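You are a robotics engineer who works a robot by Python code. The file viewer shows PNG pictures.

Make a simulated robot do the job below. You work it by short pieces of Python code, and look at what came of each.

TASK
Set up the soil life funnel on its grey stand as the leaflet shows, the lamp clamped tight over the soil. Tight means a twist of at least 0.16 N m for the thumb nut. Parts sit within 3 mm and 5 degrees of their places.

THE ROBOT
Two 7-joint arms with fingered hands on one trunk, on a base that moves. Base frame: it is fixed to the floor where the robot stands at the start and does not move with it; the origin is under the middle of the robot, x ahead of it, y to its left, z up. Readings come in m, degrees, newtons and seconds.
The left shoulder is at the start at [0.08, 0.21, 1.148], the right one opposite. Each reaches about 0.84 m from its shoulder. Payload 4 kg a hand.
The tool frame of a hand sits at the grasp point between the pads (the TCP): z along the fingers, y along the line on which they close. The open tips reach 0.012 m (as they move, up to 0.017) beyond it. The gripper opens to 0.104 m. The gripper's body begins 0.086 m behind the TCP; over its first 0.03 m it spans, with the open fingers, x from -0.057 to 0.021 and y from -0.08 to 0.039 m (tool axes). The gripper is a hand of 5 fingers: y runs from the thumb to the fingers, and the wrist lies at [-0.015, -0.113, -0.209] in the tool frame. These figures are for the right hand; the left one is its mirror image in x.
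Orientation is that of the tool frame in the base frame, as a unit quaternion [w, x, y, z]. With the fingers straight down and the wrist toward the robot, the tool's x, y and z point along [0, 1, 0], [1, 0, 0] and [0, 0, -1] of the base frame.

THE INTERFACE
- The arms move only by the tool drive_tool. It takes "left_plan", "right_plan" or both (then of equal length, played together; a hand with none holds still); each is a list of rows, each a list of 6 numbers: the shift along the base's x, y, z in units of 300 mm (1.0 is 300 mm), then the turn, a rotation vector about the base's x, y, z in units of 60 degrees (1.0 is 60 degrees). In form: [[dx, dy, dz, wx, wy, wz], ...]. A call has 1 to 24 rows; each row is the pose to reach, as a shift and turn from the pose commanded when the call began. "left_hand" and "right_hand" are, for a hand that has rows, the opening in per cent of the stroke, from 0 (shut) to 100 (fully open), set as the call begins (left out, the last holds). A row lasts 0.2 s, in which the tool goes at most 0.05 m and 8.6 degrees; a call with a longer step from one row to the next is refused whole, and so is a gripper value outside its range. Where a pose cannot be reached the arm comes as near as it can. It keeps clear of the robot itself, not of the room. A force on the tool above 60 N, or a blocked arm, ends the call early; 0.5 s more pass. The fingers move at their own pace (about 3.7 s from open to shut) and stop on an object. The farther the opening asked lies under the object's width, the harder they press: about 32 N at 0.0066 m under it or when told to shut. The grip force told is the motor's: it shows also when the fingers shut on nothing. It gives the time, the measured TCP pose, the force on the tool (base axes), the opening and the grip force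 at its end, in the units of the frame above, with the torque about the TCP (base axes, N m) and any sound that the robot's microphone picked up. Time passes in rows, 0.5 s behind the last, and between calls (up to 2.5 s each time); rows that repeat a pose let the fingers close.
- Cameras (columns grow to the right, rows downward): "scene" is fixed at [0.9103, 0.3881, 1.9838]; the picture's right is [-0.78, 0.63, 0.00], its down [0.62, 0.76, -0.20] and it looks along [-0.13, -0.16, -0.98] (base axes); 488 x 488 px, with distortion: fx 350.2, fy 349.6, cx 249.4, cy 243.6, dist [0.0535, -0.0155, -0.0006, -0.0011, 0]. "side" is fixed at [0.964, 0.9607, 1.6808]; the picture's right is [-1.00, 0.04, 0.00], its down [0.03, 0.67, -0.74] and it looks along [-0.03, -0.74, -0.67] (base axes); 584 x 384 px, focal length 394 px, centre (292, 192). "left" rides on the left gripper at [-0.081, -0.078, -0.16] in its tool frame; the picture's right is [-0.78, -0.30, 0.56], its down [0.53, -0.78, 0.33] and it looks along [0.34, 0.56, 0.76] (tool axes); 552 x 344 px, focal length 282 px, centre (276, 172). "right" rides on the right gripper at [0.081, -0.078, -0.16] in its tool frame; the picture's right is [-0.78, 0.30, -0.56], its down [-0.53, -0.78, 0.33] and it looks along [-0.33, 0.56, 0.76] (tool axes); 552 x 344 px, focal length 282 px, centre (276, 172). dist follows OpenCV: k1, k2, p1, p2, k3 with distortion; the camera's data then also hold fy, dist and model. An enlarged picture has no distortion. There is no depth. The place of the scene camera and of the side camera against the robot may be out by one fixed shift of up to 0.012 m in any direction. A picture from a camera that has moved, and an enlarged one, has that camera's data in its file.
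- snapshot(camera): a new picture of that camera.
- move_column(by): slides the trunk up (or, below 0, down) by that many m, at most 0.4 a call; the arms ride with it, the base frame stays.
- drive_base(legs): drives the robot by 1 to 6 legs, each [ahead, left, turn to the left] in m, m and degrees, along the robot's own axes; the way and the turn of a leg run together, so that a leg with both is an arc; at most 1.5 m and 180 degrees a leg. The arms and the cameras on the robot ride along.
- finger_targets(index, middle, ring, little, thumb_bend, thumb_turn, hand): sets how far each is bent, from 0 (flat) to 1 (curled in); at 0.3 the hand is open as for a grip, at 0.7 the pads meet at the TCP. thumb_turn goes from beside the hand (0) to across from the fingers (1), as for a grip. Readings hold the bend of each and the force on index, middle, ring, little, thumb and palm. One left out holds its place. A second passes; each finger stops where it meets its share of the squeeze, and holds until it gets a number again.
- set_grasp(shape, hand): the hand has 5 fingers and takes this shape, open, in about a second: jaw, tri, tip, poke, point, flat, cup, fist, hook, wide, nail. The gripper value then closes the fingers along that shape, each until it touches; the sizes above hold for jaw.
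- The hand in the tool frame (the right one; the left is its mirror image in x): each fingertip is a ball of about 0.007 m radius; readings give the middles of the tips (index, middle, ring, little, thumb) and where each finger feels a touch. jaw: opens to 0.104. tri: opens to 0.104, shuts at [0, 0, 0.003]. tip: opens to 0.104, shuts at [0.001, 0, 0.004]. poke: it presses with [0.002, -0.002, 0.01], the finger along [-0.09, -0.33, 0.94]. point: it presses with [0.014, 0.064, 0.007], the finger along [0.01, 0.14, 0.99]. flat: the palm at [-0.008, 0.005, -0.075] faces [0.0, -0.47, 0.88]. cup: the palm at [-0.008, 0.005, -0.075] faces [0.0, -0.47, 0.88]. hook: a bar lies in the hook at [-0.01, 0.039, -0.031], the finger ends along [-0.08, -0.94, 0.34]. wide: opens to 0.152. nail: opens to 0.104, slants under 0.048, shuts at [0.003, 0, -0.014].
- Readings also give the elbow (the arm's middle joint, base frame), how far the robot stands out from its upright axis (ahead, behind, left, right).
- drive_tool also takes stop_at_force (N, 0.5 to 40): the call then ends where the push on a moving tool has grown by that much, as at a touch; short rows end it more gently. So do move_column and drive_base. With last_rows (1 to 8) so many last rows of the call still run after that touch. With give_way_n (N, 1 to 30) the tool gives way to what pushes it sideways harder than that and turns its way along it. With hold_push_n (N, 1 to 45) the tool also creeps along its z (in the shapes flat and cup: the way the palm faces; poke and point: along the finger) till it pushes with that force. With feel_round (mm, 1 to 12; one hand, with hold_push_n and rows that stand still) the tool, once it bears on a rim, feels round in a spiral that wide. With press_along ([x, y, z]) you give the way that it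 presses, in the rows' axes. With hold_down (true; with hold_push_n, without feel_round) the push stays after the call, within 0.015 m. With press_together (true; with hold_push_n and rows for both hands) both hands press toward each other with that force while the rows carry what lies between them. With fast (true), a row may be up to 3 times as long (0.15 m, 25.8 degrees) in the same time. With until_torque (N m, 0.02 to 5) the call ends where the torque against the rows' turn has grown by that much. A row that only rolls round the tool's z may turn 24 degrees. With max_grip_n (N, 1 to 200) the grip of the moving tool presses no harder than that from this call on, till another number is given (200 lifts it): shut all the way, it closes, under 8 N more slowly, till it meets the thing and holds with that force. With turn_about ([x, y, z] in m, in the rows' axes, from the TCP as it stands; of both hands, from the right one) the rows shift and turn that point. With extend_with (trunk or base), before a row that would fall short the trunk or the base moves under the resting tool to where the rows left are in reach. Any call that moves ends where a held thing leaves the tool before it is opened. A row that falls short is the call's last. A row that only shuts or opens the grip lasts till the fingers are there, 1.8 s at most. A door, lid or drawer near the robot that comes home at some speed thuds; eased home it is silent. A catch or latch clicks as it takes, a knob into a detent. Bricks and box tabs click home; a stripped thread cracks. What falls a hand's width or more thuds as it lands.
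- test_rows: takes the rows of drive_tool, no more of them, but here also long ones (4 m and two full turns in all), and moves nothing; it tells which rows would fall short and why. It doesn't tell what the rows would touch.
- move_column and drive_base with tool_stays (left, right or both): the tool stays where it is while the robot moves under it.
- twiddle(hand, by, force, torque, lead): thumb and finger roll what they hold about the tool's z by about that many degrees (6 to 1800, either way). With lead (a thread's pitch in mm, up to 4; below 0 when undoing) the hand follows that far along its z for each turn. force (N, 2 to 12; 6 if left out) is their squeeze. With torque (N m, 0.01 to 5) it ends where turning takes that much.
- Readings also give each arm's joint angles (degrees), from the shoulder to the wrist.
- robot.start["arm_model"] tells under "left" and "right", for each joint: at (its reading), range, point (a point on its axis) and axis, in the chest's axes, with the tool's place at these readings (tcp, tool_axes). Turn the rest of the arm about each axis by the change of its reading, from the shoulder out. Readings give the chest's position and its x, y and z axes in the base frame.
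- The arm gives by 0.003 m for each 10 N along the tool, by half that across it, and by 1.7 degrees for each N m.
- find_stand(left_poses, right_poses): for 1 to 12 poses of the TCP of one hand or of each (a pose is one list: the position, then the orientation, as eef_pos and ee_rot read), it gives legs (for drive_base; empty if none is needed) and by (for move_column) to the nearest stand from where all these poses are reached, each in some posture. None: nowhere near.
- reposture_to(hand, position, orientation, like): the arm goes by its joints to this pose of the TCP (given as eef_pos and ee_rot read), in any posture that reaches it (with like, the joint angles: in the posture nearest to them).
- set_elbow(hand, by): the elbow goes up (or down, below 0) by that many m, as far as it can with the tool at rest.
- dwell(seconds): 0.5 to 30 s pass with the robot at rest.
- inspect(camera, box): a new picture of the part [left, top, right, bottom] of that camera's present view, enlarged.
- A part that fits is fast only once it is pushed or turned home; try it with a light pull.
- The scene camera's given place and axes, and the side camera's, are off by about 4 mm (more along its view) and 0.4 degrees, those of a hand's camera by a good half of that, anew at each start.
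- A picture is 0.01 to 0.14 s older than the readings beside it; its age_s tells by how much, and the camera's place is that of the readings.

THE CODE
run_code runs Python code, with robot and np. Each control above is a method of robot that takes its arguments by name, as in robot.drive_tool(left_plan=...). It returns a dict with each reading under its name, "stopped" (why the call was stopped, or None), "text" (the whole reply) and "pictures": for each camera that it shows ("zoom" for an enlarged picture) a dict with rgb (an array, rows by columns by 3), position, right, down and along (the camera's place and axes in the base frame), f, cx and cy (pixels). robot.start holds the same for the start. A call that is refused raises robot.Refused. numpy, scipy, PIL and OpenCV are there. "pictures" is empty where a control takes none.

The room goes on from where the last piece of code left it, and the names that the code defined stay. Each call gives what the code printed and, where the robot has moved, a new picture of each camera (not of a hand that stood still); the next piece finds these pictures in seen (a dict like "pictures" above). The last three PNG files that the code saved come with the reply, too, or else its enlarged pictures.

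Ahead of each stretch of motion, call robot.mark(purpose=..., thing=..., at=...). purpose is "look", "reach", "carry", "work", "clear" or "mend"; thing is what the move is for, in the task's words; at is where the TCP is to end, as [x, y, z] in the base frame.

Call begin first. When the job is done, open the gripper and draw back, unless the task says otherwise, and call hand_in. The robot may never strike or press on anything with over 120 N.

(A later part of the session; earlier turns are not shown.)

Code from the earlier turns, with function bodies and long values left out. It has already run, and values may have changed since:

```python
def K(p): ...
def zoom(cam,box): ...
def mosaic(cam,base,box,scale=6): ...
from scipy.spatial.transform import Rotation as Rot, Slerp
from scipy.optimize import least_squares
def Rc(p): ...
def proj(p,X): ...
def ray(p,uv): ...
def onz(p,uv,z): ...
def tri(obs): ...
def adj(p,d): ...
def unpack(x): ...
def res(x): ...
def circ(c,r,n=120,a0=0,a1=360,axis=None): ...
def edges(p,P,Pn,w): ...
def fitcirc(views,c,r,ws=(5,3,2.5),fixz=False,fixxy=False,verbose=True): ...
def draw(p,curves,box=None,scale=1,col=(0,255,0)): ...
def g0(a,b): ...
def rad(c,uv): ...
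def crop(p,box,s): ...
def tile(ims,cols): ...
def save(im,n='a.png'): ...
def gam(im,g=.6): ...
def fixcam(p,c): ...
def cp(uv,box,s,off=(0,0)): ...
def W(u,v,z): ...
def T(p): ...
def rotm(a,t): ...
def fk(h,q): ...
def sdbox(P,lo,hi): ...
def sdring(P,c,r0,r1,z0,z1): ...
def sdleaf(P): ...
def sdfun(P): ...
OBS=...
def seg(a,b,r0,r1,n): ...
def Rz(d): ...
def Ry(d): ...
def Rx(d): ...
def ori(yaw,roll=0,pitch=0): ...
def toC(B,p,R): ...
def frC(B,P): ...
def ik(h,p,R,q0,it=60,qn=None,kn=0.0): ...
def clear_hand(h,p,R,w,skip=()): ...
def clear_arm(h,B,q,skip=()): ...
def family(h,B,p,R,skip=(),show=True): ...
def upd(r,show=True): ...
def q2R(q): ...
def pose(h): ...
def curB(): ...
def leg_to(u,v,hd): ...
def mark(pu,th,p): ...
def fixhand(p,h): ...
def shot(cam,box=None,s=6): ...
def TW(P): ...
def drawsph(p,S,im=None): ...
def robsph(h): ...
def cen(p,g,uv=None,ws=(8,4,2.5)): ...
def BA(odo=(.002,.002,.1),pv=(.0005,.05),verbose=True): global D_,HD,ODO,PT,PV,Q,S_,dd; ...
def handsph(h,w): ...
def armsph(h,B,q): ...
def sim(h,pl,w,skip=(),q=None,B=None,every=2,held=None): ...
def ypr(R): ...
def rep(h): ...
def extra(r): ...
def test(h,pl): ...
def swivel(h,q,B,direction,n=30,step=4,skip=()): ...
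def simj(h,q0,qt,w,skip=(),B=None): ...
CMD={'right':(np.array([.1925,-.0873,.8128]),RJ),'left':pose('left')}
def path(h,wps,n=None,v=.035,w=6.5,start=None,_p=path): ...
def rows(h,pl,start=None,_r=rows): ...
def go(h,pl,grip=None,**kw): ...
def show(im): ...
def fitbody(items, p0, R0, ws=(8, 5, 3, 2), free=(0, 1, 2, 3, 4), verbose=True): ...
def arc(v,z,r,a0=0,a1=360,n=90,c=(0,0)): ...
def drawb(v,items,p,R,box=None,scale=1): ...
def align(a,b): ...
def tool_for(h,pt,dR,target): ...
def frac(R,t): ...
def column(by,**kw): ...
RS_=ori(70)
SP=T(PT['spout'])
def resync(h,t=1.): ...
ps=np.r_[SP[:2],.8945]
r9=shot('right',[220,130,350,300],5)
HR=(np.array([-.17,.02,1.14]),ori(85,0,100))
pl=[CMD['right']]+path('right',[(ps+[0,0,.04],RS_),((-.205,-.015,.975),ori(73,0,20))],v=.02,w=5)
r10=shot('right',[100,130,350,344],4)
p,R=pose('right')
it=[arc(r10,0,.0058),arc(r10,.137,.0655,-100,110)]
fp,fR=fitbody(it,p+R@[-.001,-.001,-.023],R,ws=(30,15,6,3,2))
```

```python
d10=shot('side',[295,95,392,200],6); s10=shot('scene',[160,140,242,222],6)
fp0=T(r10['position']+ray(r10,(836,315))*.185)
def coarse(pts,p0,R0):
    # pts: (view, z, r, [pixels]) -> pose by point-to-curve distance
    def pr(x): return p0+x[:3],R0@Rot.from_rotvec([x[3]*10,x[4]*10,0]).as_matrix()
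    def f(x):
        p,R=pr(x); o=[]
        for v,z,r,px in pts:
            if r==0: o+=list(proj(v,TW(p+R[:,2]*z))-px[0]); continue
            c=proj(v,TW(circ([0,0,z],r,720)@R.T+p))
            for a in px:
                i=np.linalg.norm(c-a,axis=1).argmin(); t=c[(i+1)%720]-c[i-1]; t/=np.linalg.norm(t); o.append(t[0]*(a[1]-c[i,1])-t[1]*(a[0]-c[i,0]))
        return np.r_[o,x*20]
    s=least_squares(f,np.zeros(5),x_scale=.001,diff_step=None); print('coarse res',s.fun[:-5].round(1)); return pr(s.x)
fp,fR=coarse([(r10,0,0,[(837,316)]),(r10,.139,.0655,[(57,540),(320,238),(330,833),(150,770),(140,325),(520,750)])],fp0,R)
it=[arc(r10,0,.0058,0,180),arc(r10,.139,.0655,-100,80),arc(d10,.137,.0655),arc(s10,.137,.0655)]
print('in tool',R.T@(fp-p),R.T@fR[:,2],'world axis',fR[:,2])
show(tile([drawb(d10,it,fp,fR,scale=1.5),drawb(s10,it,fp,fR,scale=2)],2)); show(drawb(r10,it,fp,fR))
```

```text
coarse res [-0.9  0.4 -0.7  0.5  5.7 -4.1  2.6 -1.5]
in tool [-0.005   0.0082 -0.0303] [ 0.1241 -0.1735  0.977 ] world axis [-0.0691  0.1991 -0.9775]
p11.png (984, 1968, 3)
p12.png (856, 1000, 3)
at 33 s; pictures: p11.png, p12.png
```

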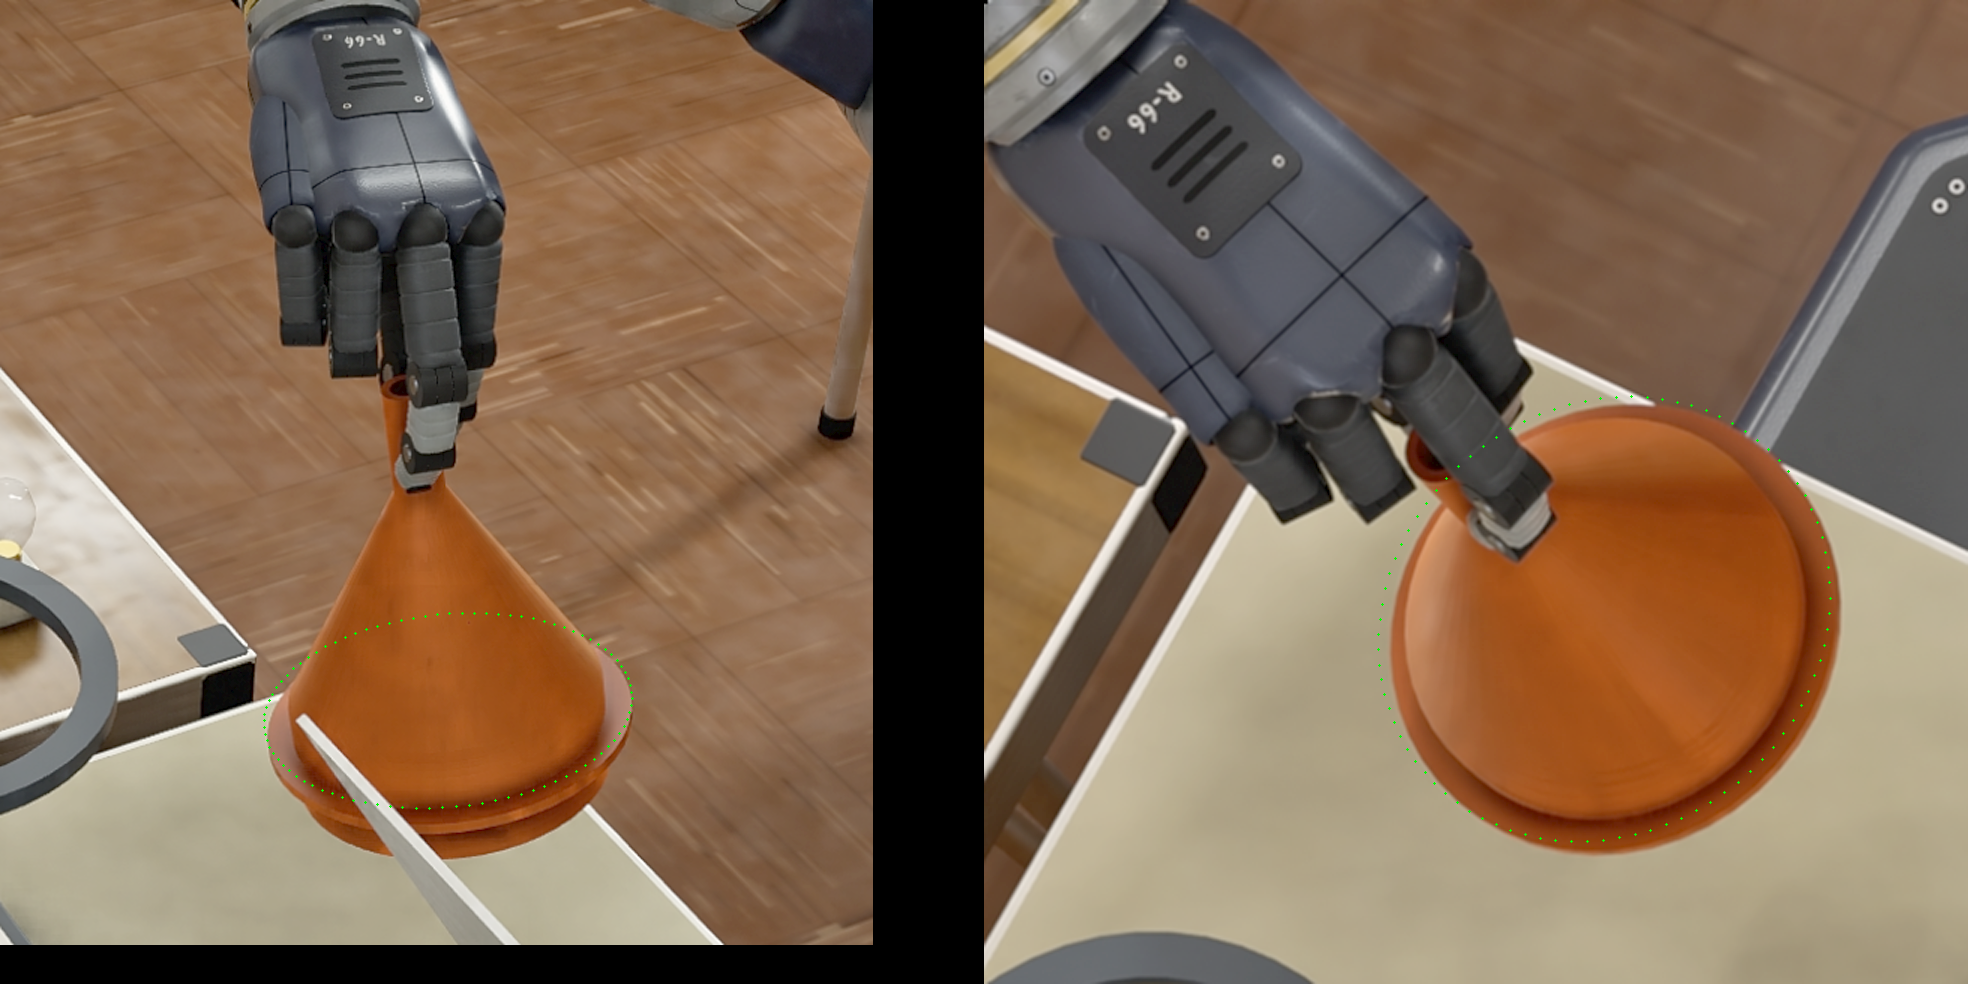

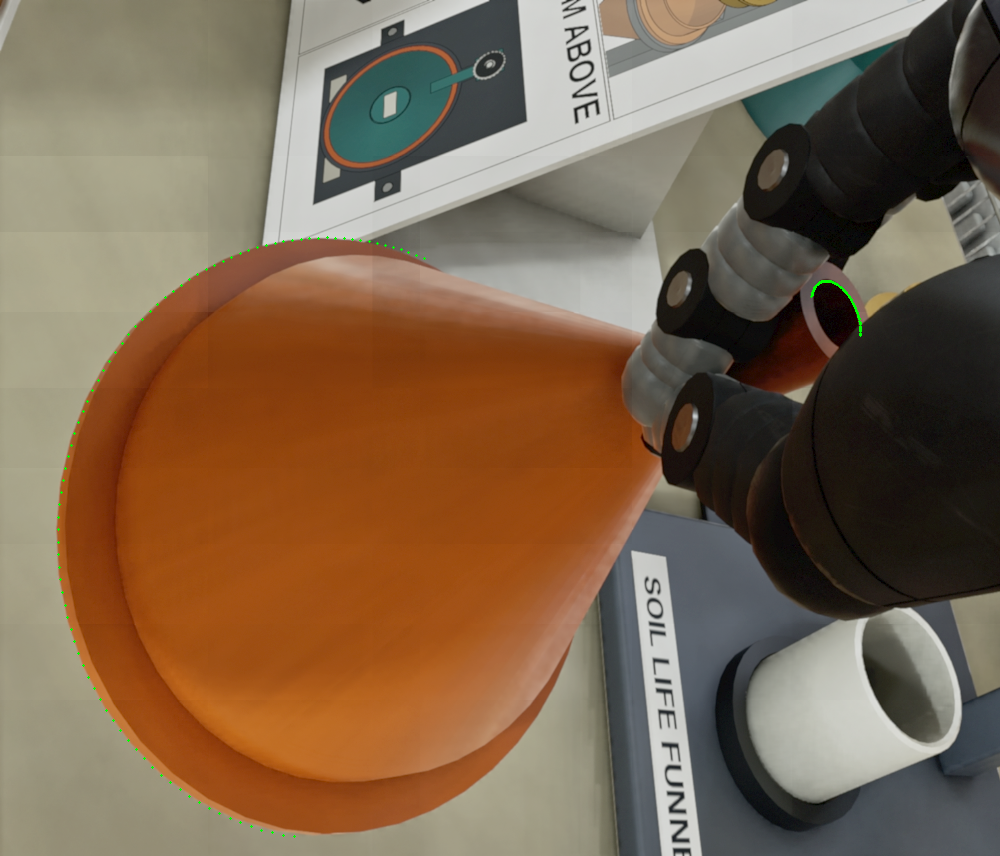

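```python
fp,fR=coarse([(r10,0,0,[(837,316)]),(r10,.139,.0655,[(57,540),(320,238),(330,833),(140,325)]),(d10,0,0,[(400/1.5,388/1.5)]),(d10,.137,.0655,[(268/1.5,735/1.5),(632/1.5,712/1.5),(440/1.5,826/1.5)]),(s10,.138,.0655,[((1391-984)/2,650/2),((1840-984)/2,610/2),((1600-984)/2,854/2),((1630-984)/2,404/2)])],fp,fR)
it=[arc(r10,0,.0058,0,180),arc(r10,.139,.0655,-100,80),arc(s10,.138,.0655)]
fp,fR=fitbody(it,fp,fR,ws=(4,3,2))
p,R=pose('right'); print('in tool',R.T@(fp-p),R.T@fR[:,2],'at grip',R.T@(fp+.027*fR[:,2]-p)); FT=(R.T@(fp-p),R.T@fR)
for roll,yaw,pitch in [(-150,0,0),(-135,0,0),(-120,0,0)]:
  for spin in (-40,0,40):
    RL=ori(yaw,roll,pitch)@Rz(spin); HL=(np.array([-.17,.08,1.10]),RL)
    pl4=path('left',[((-.2,.27,1.2),ori(-10,-70)),(HL[0]-RL[:,2]*.06,RL),HL],n=40)
    print(roll,spin); ql=sim('left',pl4,.15,('funnel',),every=34)
```

```text
coarse res [ 0.7  1.1 -2.2 -3.1 -1.   4.1  2.8 -1.2  1.1  0.3  1.6  0.9 -1.   0.   0.3]
pos [-0.1946 -0.0131  1.001 ] axis [-0.1193  0.1724 -0.9778] res [(89, 0.09), (86, 0.61), (86, 0.37)]
in tool [-0.0097  0.0136 -0.0231] [ 0.1643 -0.2113  0.9635] at grip [-0.0052  0.0079  0.0029]
-150 -40
0 [-0.09   0.465  1.382] [  63.   99.  -30.   81.   78. -115.   15.] err 0.000 hand 0.348 leaf arm 0.333 leaf [-0.33  0.57  1.33] 
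34 [-0.17   0.122  1.05 ] [ 66. -21. -42.  79. 104. -92.  29.] err 0.000 hand 0.016 leaf arm 0.067 leaf [-0.52  0.2   1.02] 
39 [-0.17  0.08  1.1 ] [ 64. -29. -46.  88. 103. -85.  35.] err 0.000 hand 0.056 leaf arm 0.093 leaf [-0.54  0.17  1.04] 
-150 0
0 [-0.09   0.465  1.382] [  63.   99.  -30.   81.   78. -115.   15.] err 0.000 hand 0.348 leaf arm 0.334 leaf [-0.33  0.57  1.33] 
34 [-0.17   0.121  1.049] [ 76. -29. -45.  70. 115. -94. -11.] err 0.000 hand 0.009 leaf arm 0.062 table [-0.51  0.15  1.04] 
39 [-0.17  0.08  1.1 ] [ 74. -39. -48.  77. 115. -89. -10.] err 0.000 hand 0.046 leaf arm 0.092 leaf [-0.53  0.12  1.07] 
-150 40
0 [-0.09   0.465  1.382] [  63.   99.  -30.   81.   78. -115.   15.] err 0.000 hand 0.347 leaf arm 0.333 leaf [-0.33  0.57  1.33] 
34 [-0.171  0.122  1.05 ] [  93.  -30.  -60.   52.  128. -107.  -49.] err 0.000 hand -0.002 leaf arm 0.031 leaf [-0.47  0.15  1.04] 
39 [-0.17  0.08  1.1 ] [  91.  -38.  -62.   56.  130. -105.  -52.] err 0.000 hand 0.035 leaf arm 0.044 leaf [-0.48  0.11  1.07] 
-135 -40
0 [-0.09   0.466  1.382] [  63.   99.  -30.   81.   78. -115.   15.] err 0.000 hand 0.348 leaf arm 0.334 leaf [-0.33  0.57  1.33] 
34 [-0.17   0.134  1.059] [ 66. -21. -36.  91.  92. -93.  35.] err 0.000 hand 0.013 leaf arm 0.093 leaf [-0.52  0.2   1.03] 
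39 [-0.17  0.08  1.1 ] [ 64. -29. -43.  99.  89. -85.  40.] err 0.000 hand 0.052 leaf arm 0.113 leaf [-0.54  0.17  1.04] 
-135 0
0 [-0.089  0.466  1.383] [  63.  100.  -30.   80.   78. -115.   14.] err 0.000 hand 0.348 leaf arm 0.334 leaf [-0.33  0.57  1.33] 
34 [-0.17   0.133  1.059] [ 73. -29. -39.  81. 106. -92.  -7.] err 0.000 hand -0.000 leaf arm 0.086 leaf [-0.52  0.16  1.04] 
39 [-0.17  0.08  1.1 ] [ 71. -38. -44.  87. 105. -85.  -9.] err 0.000 hand 0.047 leaf arm 0.104 leaf [-0.54  0.13  1.07] 
-135 40
0 [-0.09   0.465  1.382] [  63.   99.  -30.   81.   78. -115.   15.] err 0.000 hand 0.348 leaf arm 0.334 leaf [-0.33  0.57  1.33] 
34 [-0.17   0.135  1.059] [  83.  -25.  -54.   65.  126. -100.  -49.] err 0.000 hand 0.007 leaf arm 0.041 leaf [-0.49  0.17  1.03] 
39 [-0.17  0.08  1.1 ] [ 83. -33. -60.  67. 126. -97. -54.] err 0.000 hand 0.033 leaf arm 0.052 leaf [-0.5   0.14  1.05] 
-120 -40
0 [-0.089  0.466  1.383] [  63.  100.  -30.   80.   78. -115.   14.] err 0.000 hand 0.348 leaf arm 0.334 leaf [-0.33  0.57  1.33] 
34 [-0.17   0.143  1.071] [ 66. -20. -35. 103.  81. -94.  41.] err 0.000 hand 0.020 leaf arm 0.123 leaf [-0.52  0.2   1.02] 
39 [-0.17  0.08  1.1 ] [ 63. -28. -43. 109.  75. -84.  46.] err 0.000 hand 0.049 leaf arm 0.138 leaf [-0.54  0.18  1.04] 
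-120 0
0 [-0.089  0.467  1.383] [  63.  100.  -30.   80.   78. -115.   14.] err 0.000 hand 0.349 leaf arm 0.335 leaf [-0.33  0.57  1.33] 
34 [-0.17   0.141  1.071] [ 70. -28. -35.  93.  96. -90.  -4.] err 0.000 hand 0.005 leaf arm 0.109 leaf [-0.53  0.16  1.04] 
39 [-0.17  0.08  1.1 ] [ 69. -37. -41.  97.  94. -83.  -6.] err 0.000 hand 0.040 leaf arm 0.122 leaf [-0.55  0.13  1.07] 
-120 40
0 [-0.089  0.466  1.383] [  63.  100.  -30.   80.   78. -115.   14.] err 0.000 hand 0.348 leaf arm 0.334 leaf [-0.33  0.57  1.33] 
34 [-0.17   0.143  1.071] [ 75. -22. -46.  77. 119. -95. -46.] err 0.000 hand 0.020 leaf arm 0.058 leaf [-0.51  0.19  1.03] 
39 [-0.17  0.08  1.1 ] [ 75. -29. -55.  78. 119. -90. -53.] err 0.000 hand 0.038 leaf arm 0.064 leaf [-0.52  0.16  1.04]
at 33 s; pictures: none, as the robot has not moved
```

```python
HR=(np.array([-.2,-.04,1.15]),ori(80,0,90))
mark('carry','funnel',HR[0])
r=go('right',path('right',[((-.2,-.04,1.04),ori(77,0,55))],v=.02,w=4))
def funfit():
    global FT,fp,fR
    v=shot('right',[80,130,350,344],4); p,R=pose('right')
    it=[arc(v,0,.0058,0,180),arc(v,.139,.0655,-100,80)]
    show(drawb(v,it,p+R@FT[0],R@FT[1])); return v
r11=funfit()
```

```text
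t 35.3 stopped None | right [-0.2009 -0.0404  1.0414] yaw/roll/pitch [77.28 -0.16 55.08] F [-0.1  0.4 -1.5] M [-0.07  0.02  0.01] w 0.0038 grip 26.2 [0.3, 19.6, 0.1, 0.0, 24.3, 0.0]
   q [12.0, 0.2, 21.7, 99.4, 95.9, -111.5, -79.0] elbow [-0.478 -0.104  0.999] chest z 1.2984 tips [[0.0067, -0.0064, -0.0003], [-0.0097, 0.0143, 0.004], [-0.0247, -0.004, -0.0663], [-0.0372, -0.0054, -0.0703], [0.0021, -0.0079, 0.002]]
   > right_touch: [-, [-0.008, 0.0098, 0.0033], -, -, [-0.0001, -0.0035, 0.0027]]
   > right joints allow a turn about the tool's z of: [150.0, 0.0]
   meas-cmd [-0.0009 -0.0004  0.0014]
p13.png (856, 1080, 3)
at 35 s; pictures: scene, right, side, p13.png
```

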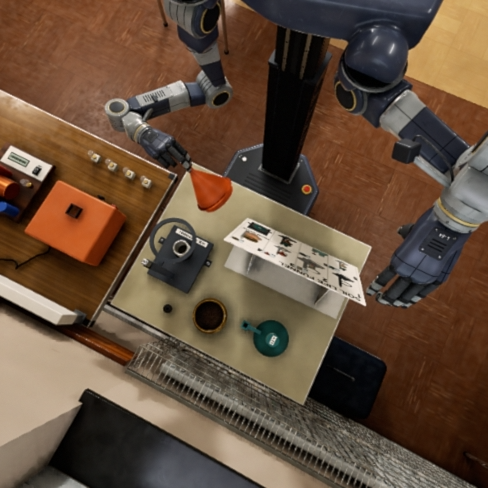

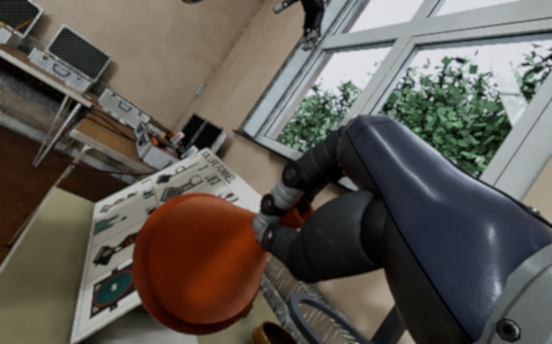

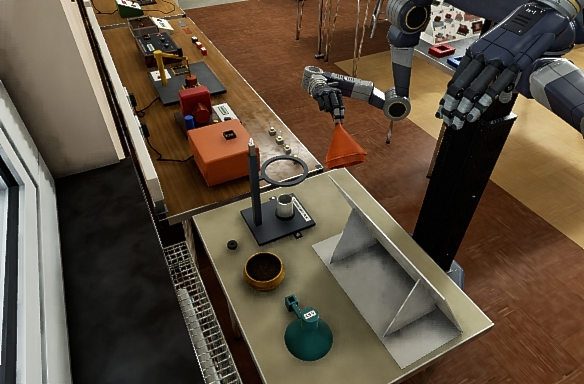

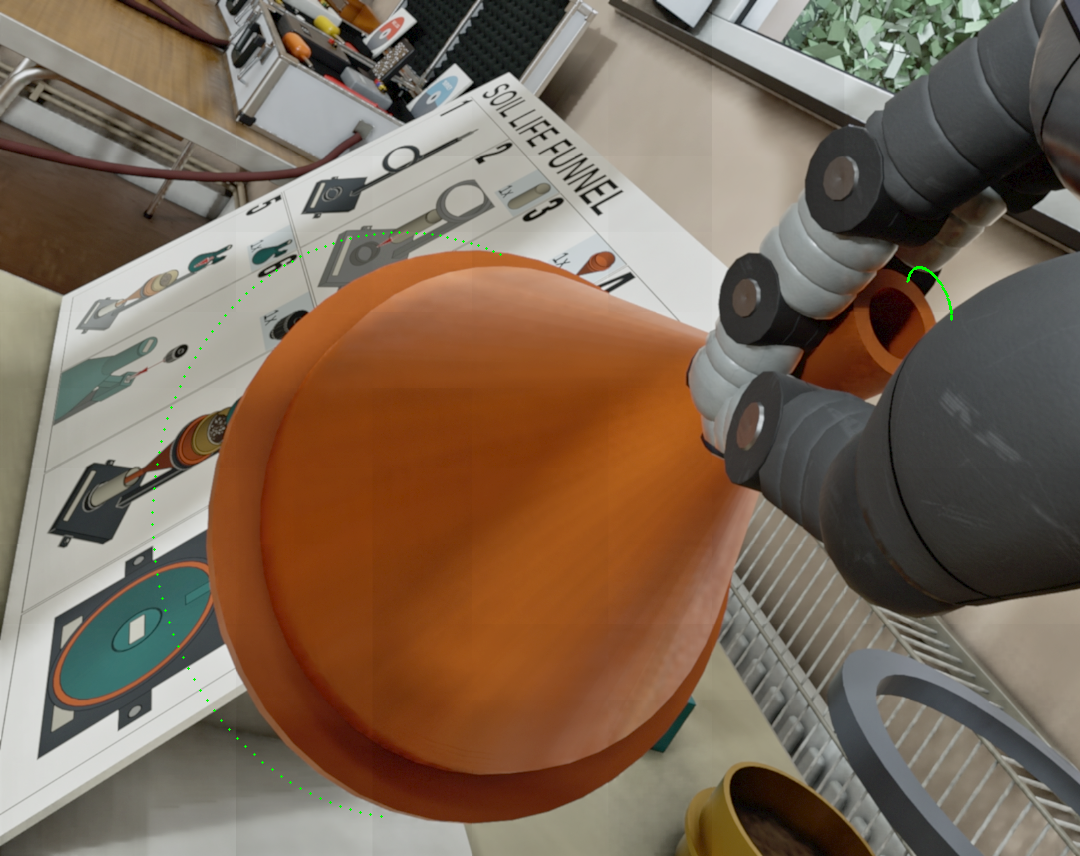

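```python
d11=shot('side',[295,85,392,190],6); s11=shot('scene',[160,140,242,222],6)
p,R=pose('right')
fp,fR=coarse([(r11,0,0,[(897,321)]),(r11,.139,.0655,[(207,545),(470,251),(480,822),(285,745),(310,310),(670,735)])],p+R@(FT[0]+[.002,0,0]),R@FT[1])
show(tile([gam(draw(v,[TW(circ([0,0,z],r_,60)@fR.T+fp) for z,r_ in((0,.009),(.138,.0655),(.158,.056))],scale=s)) for v,s in((d11,1.5),(s11,2))],2))
print('in tool',R.T@(fp-p),R.T@fR[:,2])
```

```text
coarse res [-0.5 -0.2 -0.5  1.7  4.3 -2.  -0.3 -2.6]
p14.png (984, 1968, 3)
in tool [-0.0011  0.0034 -0.0285] [ 0.0067 -0.1172  0.9931]
at 35 s; pictures: p14.png
```

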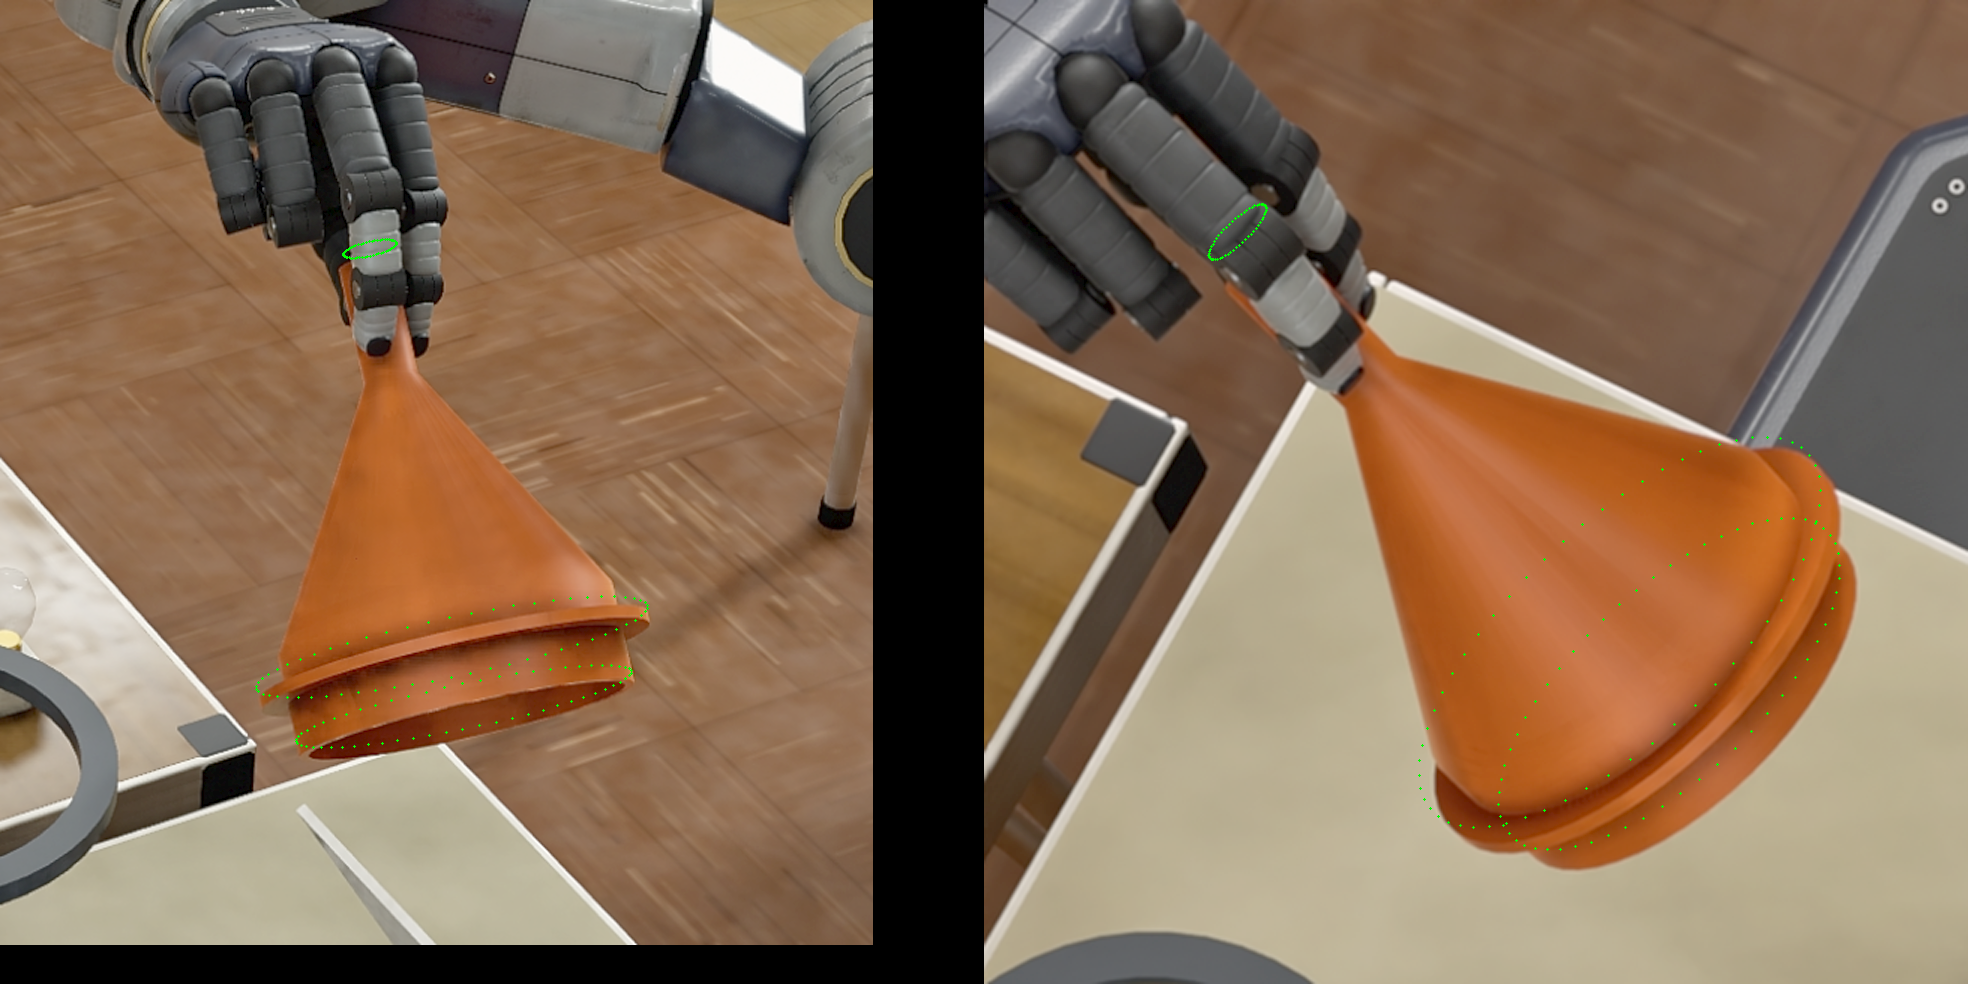

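```python
def unit(v): return np.asarray(v,float)/np.linalg.norm(v)
def frame(z,y):
    z=unit(z); y=unit(np.asarray(y)-z*(z@y)); return np.array([np.cross(y,z),y,z]).T
OBS.pop('funnel',None)
HR=(np.array([-.2,-.03,1.15]),ori(82,0,92)); ax=HR[1]@unit([.04,-.16,.99]); rim=HR[0]+HR[1]@[-.005,.008,-.022]+.158*ax
RL=frame(-ax,np.array([.6,0,.8])); preL=(rim+.06*ax-RL[:,0]*.005,RL); print(rim,ax)
plL=path('left',[((-.16,.29,1.22),Slerp([0,1],Rot.from_matrix([CMD['left'][1],RL]))(.7).as_matrix()),preL],w=7); n=len(plL)
plR=path('right',[HR],n=n)
sim('right',plR,.02,every=6); ql=sim('left',plL,.15,every=4)
pl5=path('left',[((-.13,.07,1.16),ori(-55,-22,35)),((0,0,1.15),ori(-70)),((0,0,.975),ori(-70))],start=(rim,RL))
sim('left',pl5,.12,q=ql,every=3,held=np.array([[0,0,.145,.01],[0,0,.11,.012],[0,0,.08,.028],[0,0,.05,.042]]))
print(robot.test_rows(left_plan=rows('left',plL),right_plan=rows('right',plR))['text'])
```

```text
[-0.1826  0.1032  1.1375] [ 0.0985  0.9873 -0.1249]
0 [-0.2   -0.04   1.042] [  12.    1.   22.   98.   96. -111.  -79.] err 0.000 hand 0.138 ring arm 0.189 bulbs [-0.48 -0.11  1.  ] 
6 [-0.2   -0.036  1.081] [  11.    2.   21.   95.  109. -110.  -77.] err 0.000 hand 0.165 ring arm 0.173 bulbs [-0.48 -0.11  1.  ] 
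12 [-0.2   -0.033  1.122] [   9.    1.   19.   92.  122. -106.  -76.] err 0.000 hand 0.177 bulbs arm 0.158 bulbs [-0.48 -0.11  1.  ] 
17 [-0.2  -0.03  1.15] [   7.    1.   17.   91.  130. -102.  -77.] err 0.000 hand 0.169 bulbs arm 0.152 bulbs [-0.48 -0.11  1.  ] 
0 [-0.089  0.466  1.382] [  63.   99.  -30.   81.   79. -114.   14.] err 0.000 hand 0.349 leaf arm 0.331 leaf [-0.33  0.57  1.33] 
4 [-0.118  0.415  1.328] [  66.   75.  -20.   98.   89. -108.   19.] err 0.000 hand 0.301 leaf arm 0.262 leaf [-0.34  0.56  1.2 ] 
8 [-0.144  0.349  1.268] [ 64.  44. -15. 111.  97. -98.  12.] err 0.000 hand 0.243 leaf arm 0.225 leaf [-0.38  0.48  1.07] 
12 [-0.164  0.272  1.206] [ 58.  11. -16. 112. 106. -91. -11.] err 0.000 hand 0.177 leaf arm 0.185 leaf [-0.44  0.34  1.  ] 
16 [-0.18   0.173  1.139] [ 48.  -7. -27.  96. 120. -89. -44.] err 0.000 hand 0.088 leaf arm 0.083 leaf [-0.5   0.27  1.  ] 
17 [-0.181  0.163  1.133] [ 47.  -7. -28.  93. 122. -89. -48.] err 0.000 hand 0.082 leaf arm 0.073 leaf [-0.5   0.27  1.  ] 
0 [-0.182  0.103  1.139] [ 43. -10. -35.  97. 119. -80. -53.] err 0.000 hand 0.089 leaf arm 0.082 leaf [-0.52  0.27  1.01] held 0.148 leaf
3 [-0.175  0.098  1.15 ] [ 42.  -3. -34. 107. 105. -77. -43.] err 0.000 hand 0.110 leaf arm 0.104 leaf [-0.49  0.29  1.  ] held 0.142 leaf
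6 [-0.156  0.086  1.157] [ 38.  10. -37. 113.  90. -73. -31.] err 0.000 hand 0.143 leaf arm 0.134 leaf [-0.44  0.34  1.  ] held 0.129 leaf
9 [-0.131  0.071  1.16 ] [ 32.  28. -41. 114.  75. -73. -16.] err 0.000 hand 0.129 leaf arm 0.187 leaf [-0.36  0.38  1.03] held 0.104 ring
12 [-0.07   0.037  1.158] [ 19.  52. -44.  97.  70. -76. -10.] err 0.000 hand 0.112 leaf arm 0.143 leaf [-0.25  0.39  1.1 ] held 0.057 ring
15 [-0.005  0.002  1.152] [  5.  71. -48.  71.  68. -81. -16.] err 0.000 hand 0.079 stud arm 0.141 leaf [-0.18  0.34  1.19] held 0.052 stud
18 [0.    0.    1.077] [  4.  66. -53.  68.  64. -76. -19.] err 0.000 hand 0.040 stud arm 0.131 leaf [-0.19  0.33  1.17] held 0.040 ring
21 [0.    0.    0.987] [  4.  57. -56.  64.  60. -67. -25.] err 0.000 hand 0.019 ring arm 0.109 leaf [-0.21  0.33  1.13] held -0.006 jar
22 [0.    0.    0.975] [  4.  56. -57.  64.  60. -65. -26.] err 0.000 hand 0.007 ring arm 0.101 leaf [-0.22  0.33  1.12] held -0.018 jar
every row is in reach
left fingertips at the last pose, as now bent (base frame): [[0.735, 0.155, 1.185], [0.749, 0.157, 1.176], [0.761, 0.164, 1.166], [0.765, 0.184, 1.152], [0.676, 0.123, 1.088]]
right fingertips at the last pose, as now bent (base frame): [[0.764, -0.044, 1.143], [0.779, -0.035, 1.163], [0.813, -0.097, 1.143], [0.826, -0.098, 1.141], [0.768, -0.039, 1.141]]
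at 35 s; pictures: scene, side
```

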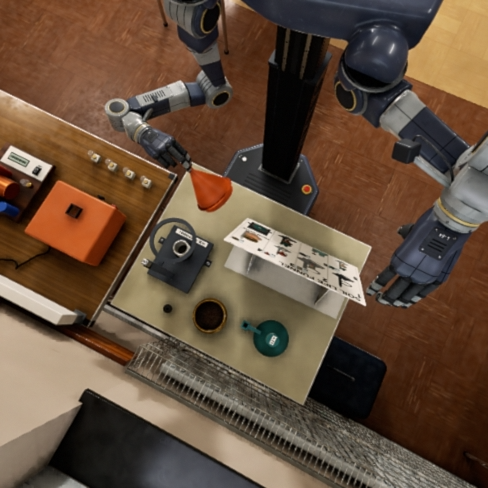

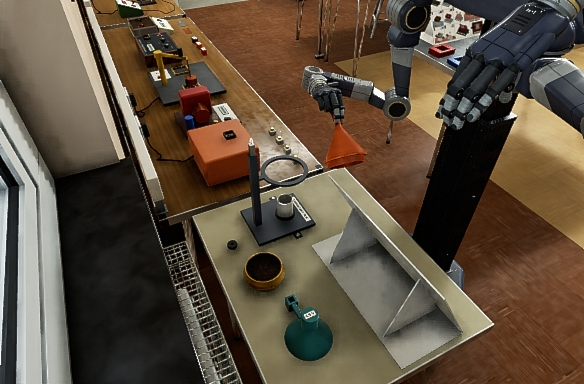

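```python
def go2(plL,plR,**kw):
    r=upd(robot.drive_tool(left_plan=rows('left',plL),right_plan=rows('right',plR),**kw),False)
    for h,pl in(('left',plL),('right',plR)):
        rep(h); CMD[h]=(np.array(pl[-1][0],float),pl[-1][1]) if r['stopped'] is None else pose(h); print('   meas-cmd',pose(h)[0]-pl[-1][0])
    extra(r); return r
mark('reach','funnel',rim)
r=upd(robot.set_grasp(shape='wide',hand='left'),False); rep('left'); extra(r)
r=go2(plL,plR,left_hand=90)
l12=shot('left',[150,60,480,344],4); s12=shot('scene',[130,160,260,290],6); d12=shot('side',[295,60,440,200],6)
p,R=pose('right'); fp=p+R@[-.005,.008,-.022]; fR=frame(R@[.04,-.16,.99],R[:,1])
def fcs(fp,fR): return [TW(circ([0,0,z],r_,60)@fR.T+fp) for z,r_ in((0,.009),(.14,.0655),(.158,.056),(.158,.053))]
show(tile([gam(draw(v,fcs(fp,fR),scale=s)) for v,s in((l12,.75),(s12,1),(d12,1))],2))
```

```text
t 36.2 stopped None | left [-0.0873  0.4707  1.3888] yaw/roll/pitch [-1.2  -0.06 -0.1 ] F [-0.5  0.2  1.1] M [ 0.02 -0.01  0.02] w 0.1496 grip 0.1 [0.0, 0.0, 0.1, 0.1, 0.1, 0.1]
   q [64.0, 100.9, -29.9, 80.1, 78.2, -115.3, 13.4] elbow [-0.327  0.576  1.339] chest z 1.2984 tips [[-0.0056, 0.0812, -0.0126], [0.0119, 0.0804, -0.0106], [0.0285, 0.0822, -0.0154], [0.0451, 0.0755, -0.0348], [0.0, -0.0828, -0.0148]]
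   > right_touch: [-, [-0.0078, 0.0115, 0.0029], -, -, [0.0001, -0.0038, 0.0024]]
t 40.3 stopped None | left [-0.1817  0.1626  1.1345] yaw/roll/pitch [   3.74 -101.81   52.63] F [-0.1  0.1 -0.5] M [0.01 0.02 0.  ] w 0.1369 grip 0.0 [0.0, 0.0, 0.0, 0.1, 0.1, 0.0]
   q [70.2, -11.4, -45.3, 94.7, 117.1, -94.5, -44.2] elbow [-0.494  0.241  1.006] chest z 1.2982 tips [[-0.0065, 0.0754, -0.0079], [0.0116, 0.0758, -0.0055], [0.0283, 0.0764, -0.0096], [0.0441, 0.0711, -0.0312], [0.0007, -0.0755, -0.008]]
   meas-cmd [-0.0011 -0.0007  0.0015]
t 40.3 stopped None | right [-0.201  -0.0325  1.1506] yaw/roll/pitch [-95.91 178.05  87.7 ] F [-0.7  0.6 -0.5] M [-0.08  0.02 -0.02] w 0.0034 grip 26.3 [0.4, 22.3, 0.0, 0.1, 25.2, 0.1]
   q [7.1, -0.9, 16.8, 92.7, 131.1, -102.0, -77.4] elbow [-0.488 -0.107  1.   ] chest z 1.2982 tips [[0.0067, -0.0069, -0.001], [-0.0096, 0.0125, 0.0043], [-0.0247, -0.004, -0.0663], [-0.0372, -0.0054, -0.0703], [0.0002, -0.0087, 0.002]]
   meas-cmd [-0.001  -0.0025  0.0006]
   > right_touch: [[0.0018, 0.0043, -0.014], [-0.0074, 0.0102, 0.0022], -, -, [-0.0025, -0.0044, 0.0028]]
   > left joints allow a turn about the tool's z of: [120.0, -240.0]
   > right joints allow a turn about the tool's z of: [140.0, -30.0]
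p15.png (1704, 1980, 3)
at 40 s; pictures: scene, right, left, side, p15.png
```

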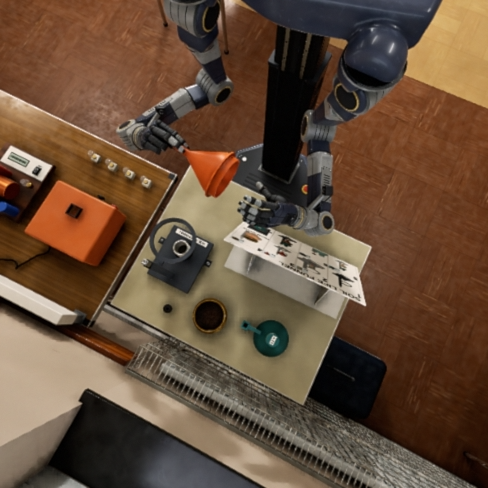

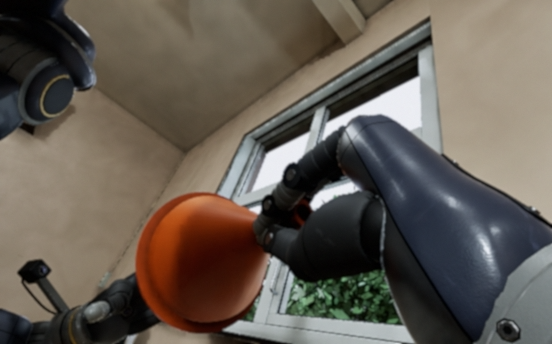

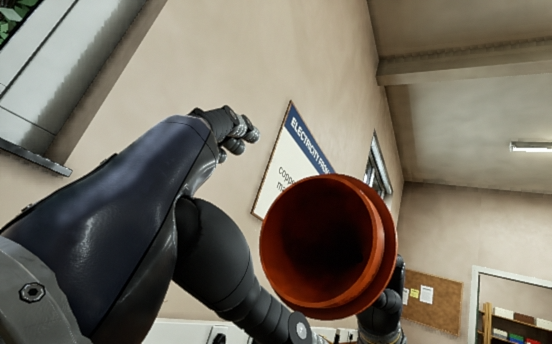

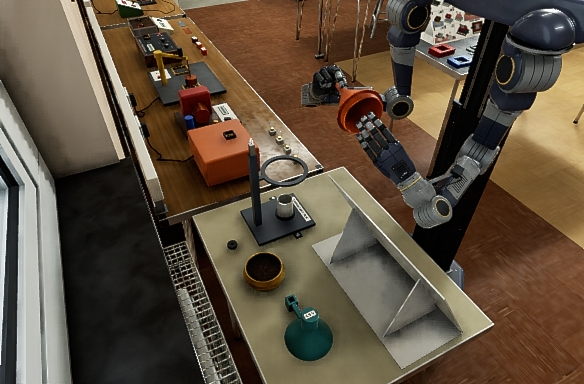

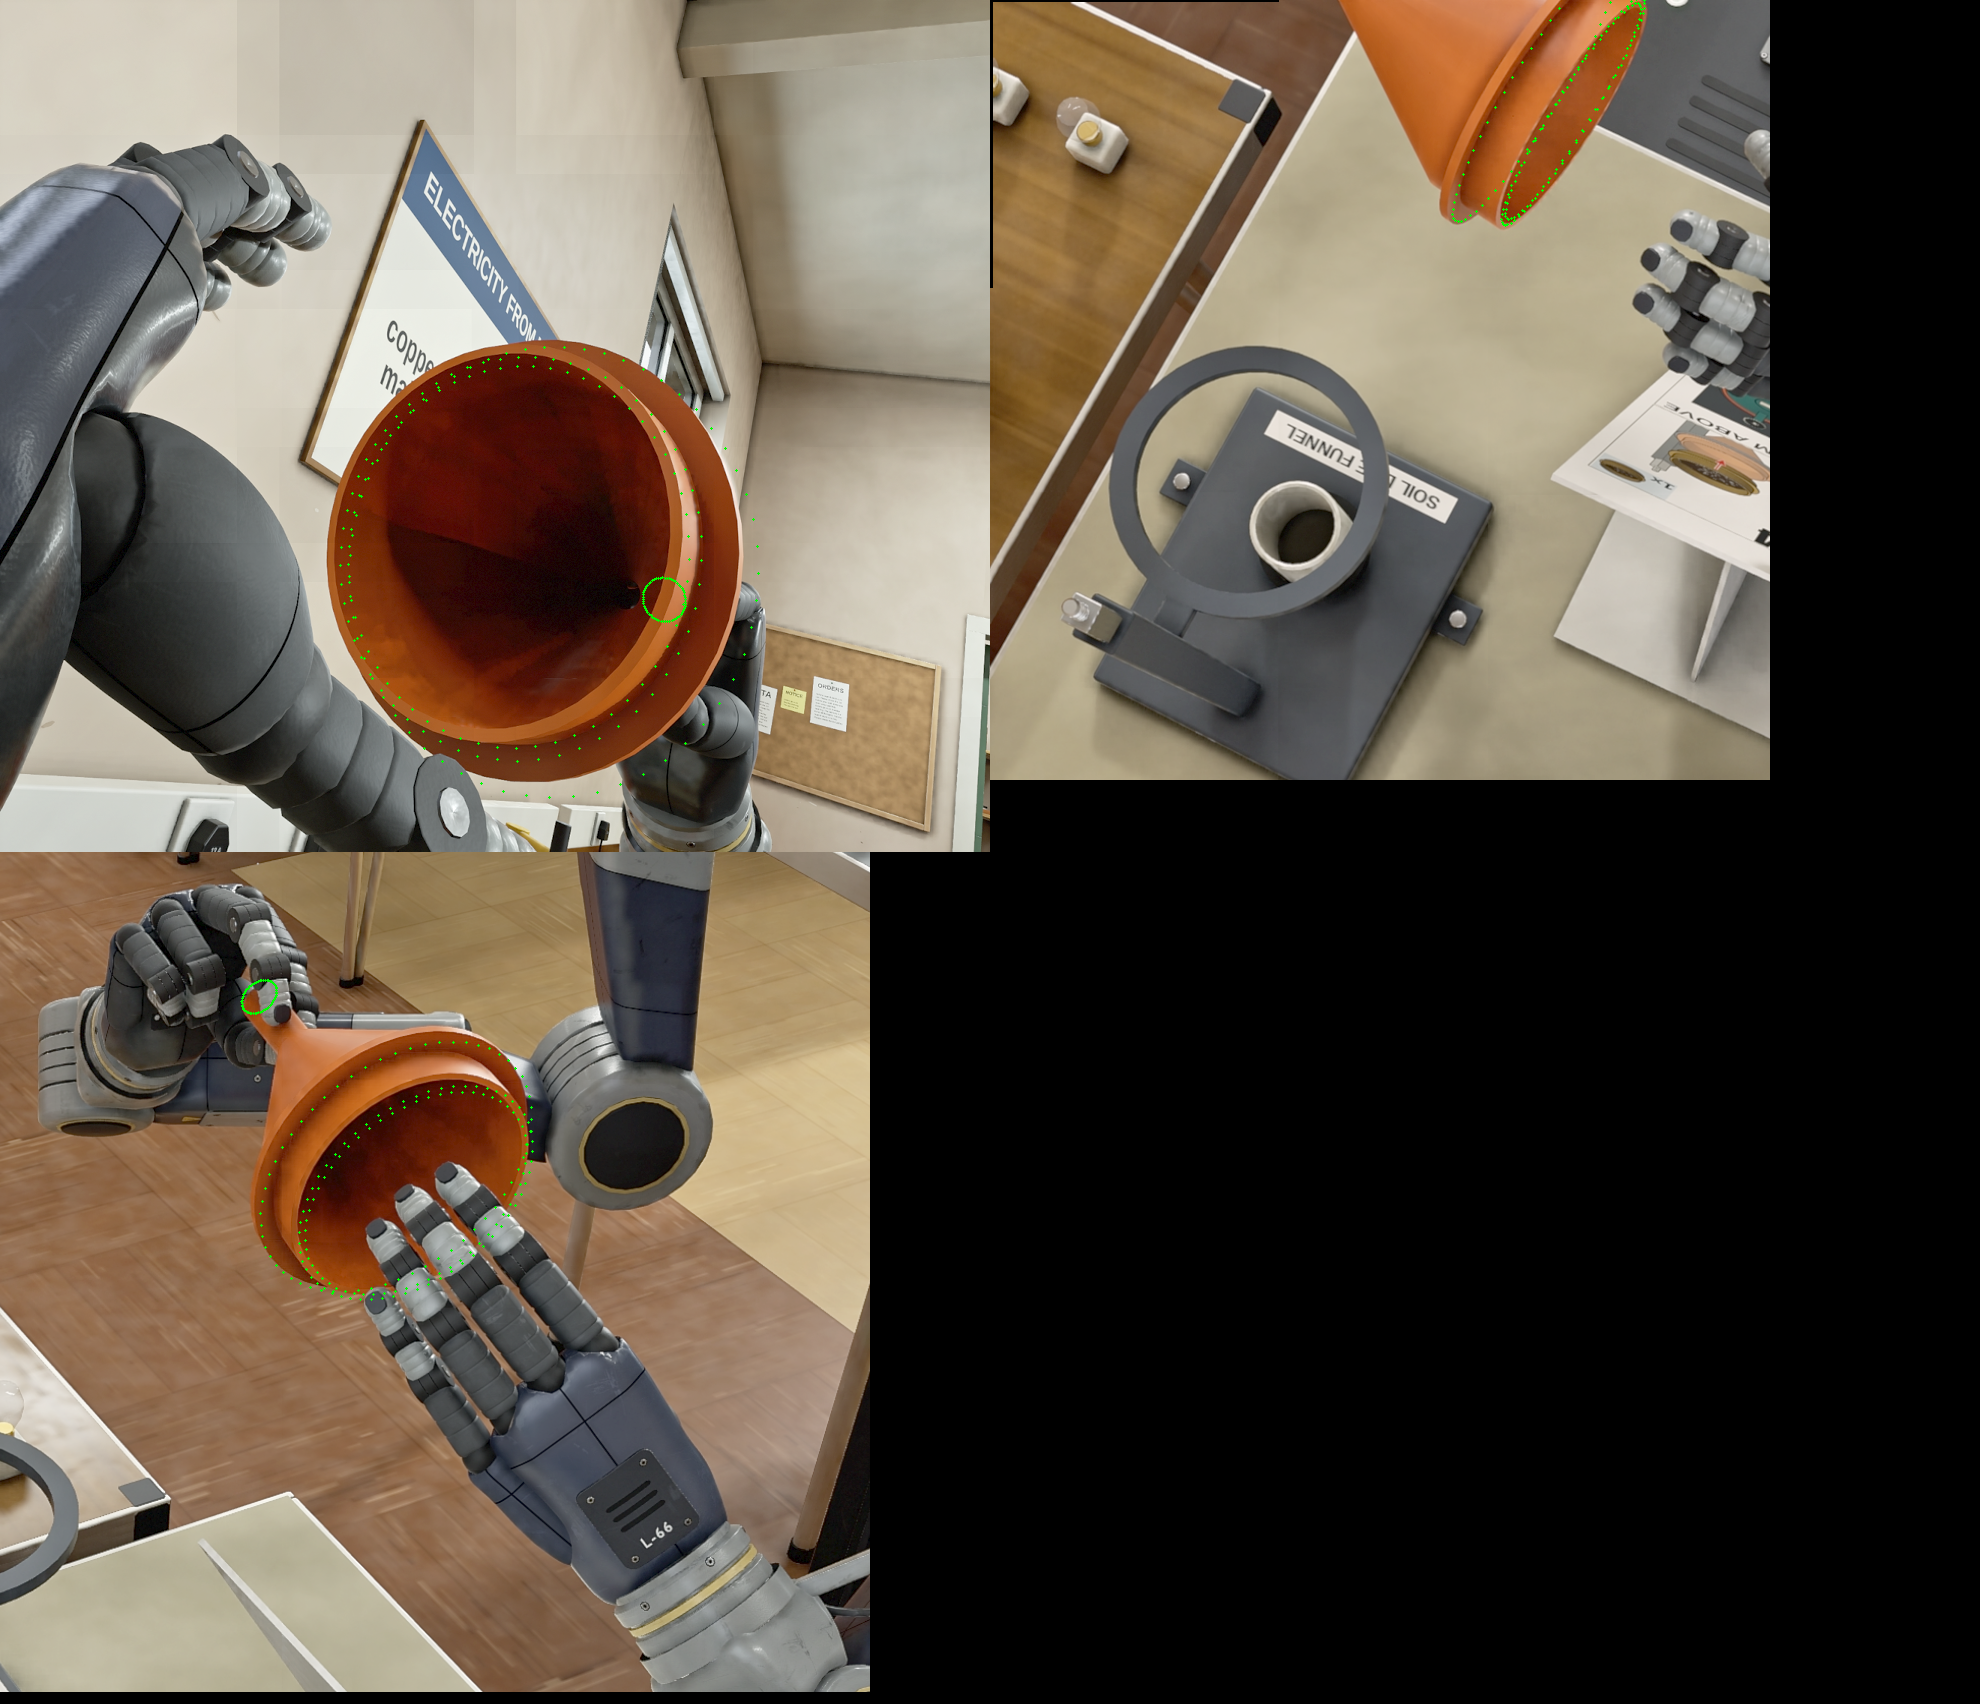

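```python
k=1/.75
fp,fR=coarse([(l12,.158,.053,[(670*k,520*k),(500*k,729*k),(335*k,550*k),(520*k,348*k)]),(l12,.14,.0655,[(739*k,540*k),(540*k,781*k),(555*k,340*k)]),(d12,.158,.053,[(455,227),(298,378)]),(d12,.137,.0655,[(440,174),(252,373)]),(s12,.158,.056,[(512,229),(656,10)])],fp,fR)
def vis(v,z,r,p,R,a):  # arc centred on the side that faces the camera
    c=R.T@(T(v['position'])-p); m=np.degrees(np.arctan2(c[1],c[0])); return arc(v,z,r,m-a,m+a)
s12=shot('scene',[170,130,252,212],6)
it=[arc(l12,.158,.053),vis(l12,.14,.0655,fp,fR,100),vis(d12,.158,.053,fp,fR,100),vis(s12,.158,.053,fp,fR,100),vis(d12,.137,.0655,fp,fR,100)]
fp,fR=fitbody(it,fp,fR,ws=(5,3,2))
pL,RLm=pose('left'); print('rim',fp+.158*fR[:,2],'in left tool',RLm.T@(fp+.158*fR[:,2]-pL),RLm.T@fR[:,2])
for nm,sub in(('left only',it[:2]),('fixed only',it[2:])):
    a,b=fitbody(sub,fp,fR,ws=(4,3,2)); print(nm,RLm.T@(a+.158*b[:,2]-pL),RLm.T@b[:,2])
show(tile([drawb(l12,it,fp,fR,[400,420,1020,1070],1.4),drawb(d12,it,fp,fR,[200,120,560,480],2.4),drawb(s12,it,fp,fR,None,1.75)],2))
```

```text
coarse res [-1.7  6.4  0.2  6.9 -1.6  1.6 -0.9  5.1  1.9  5.5  1.2 -1.9  0.9]
pos [-0.1953 -0.0539  1.1505] axis [ 0.103   0.9934 -0.0497] res [(87, 0.85), (87, 0.71), (89, 1.46), (89, 0.59), (80, 0.83)]
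rim [-0.179   0.1031  1.1426] in left tool [0.0065 0.0058 0.0595] [-0.0414  0.0623 -0.9972]
pos [-0.1959 -0.053   1.1535] axis [ 0.1066  0.9916 -0.0727] res [(90, 0.49), (87, 0.28)]
left only [0.0067 0.0053 0.0588] [-0.0246  0.0461 -0.9986]
pos [-0.2001 -0.0542  1.1532] axis [ 0.1229  0.9901 -0.0675] res [(85, 1.38), (90, 0.24), (90, 0.31)]
fixed only [0.0053 0.0046 0.0605] [-0.0147  0.06   -0.9981]
p16.png (1820, 1736, 3)
at 40 s; pictures: p16.png
```

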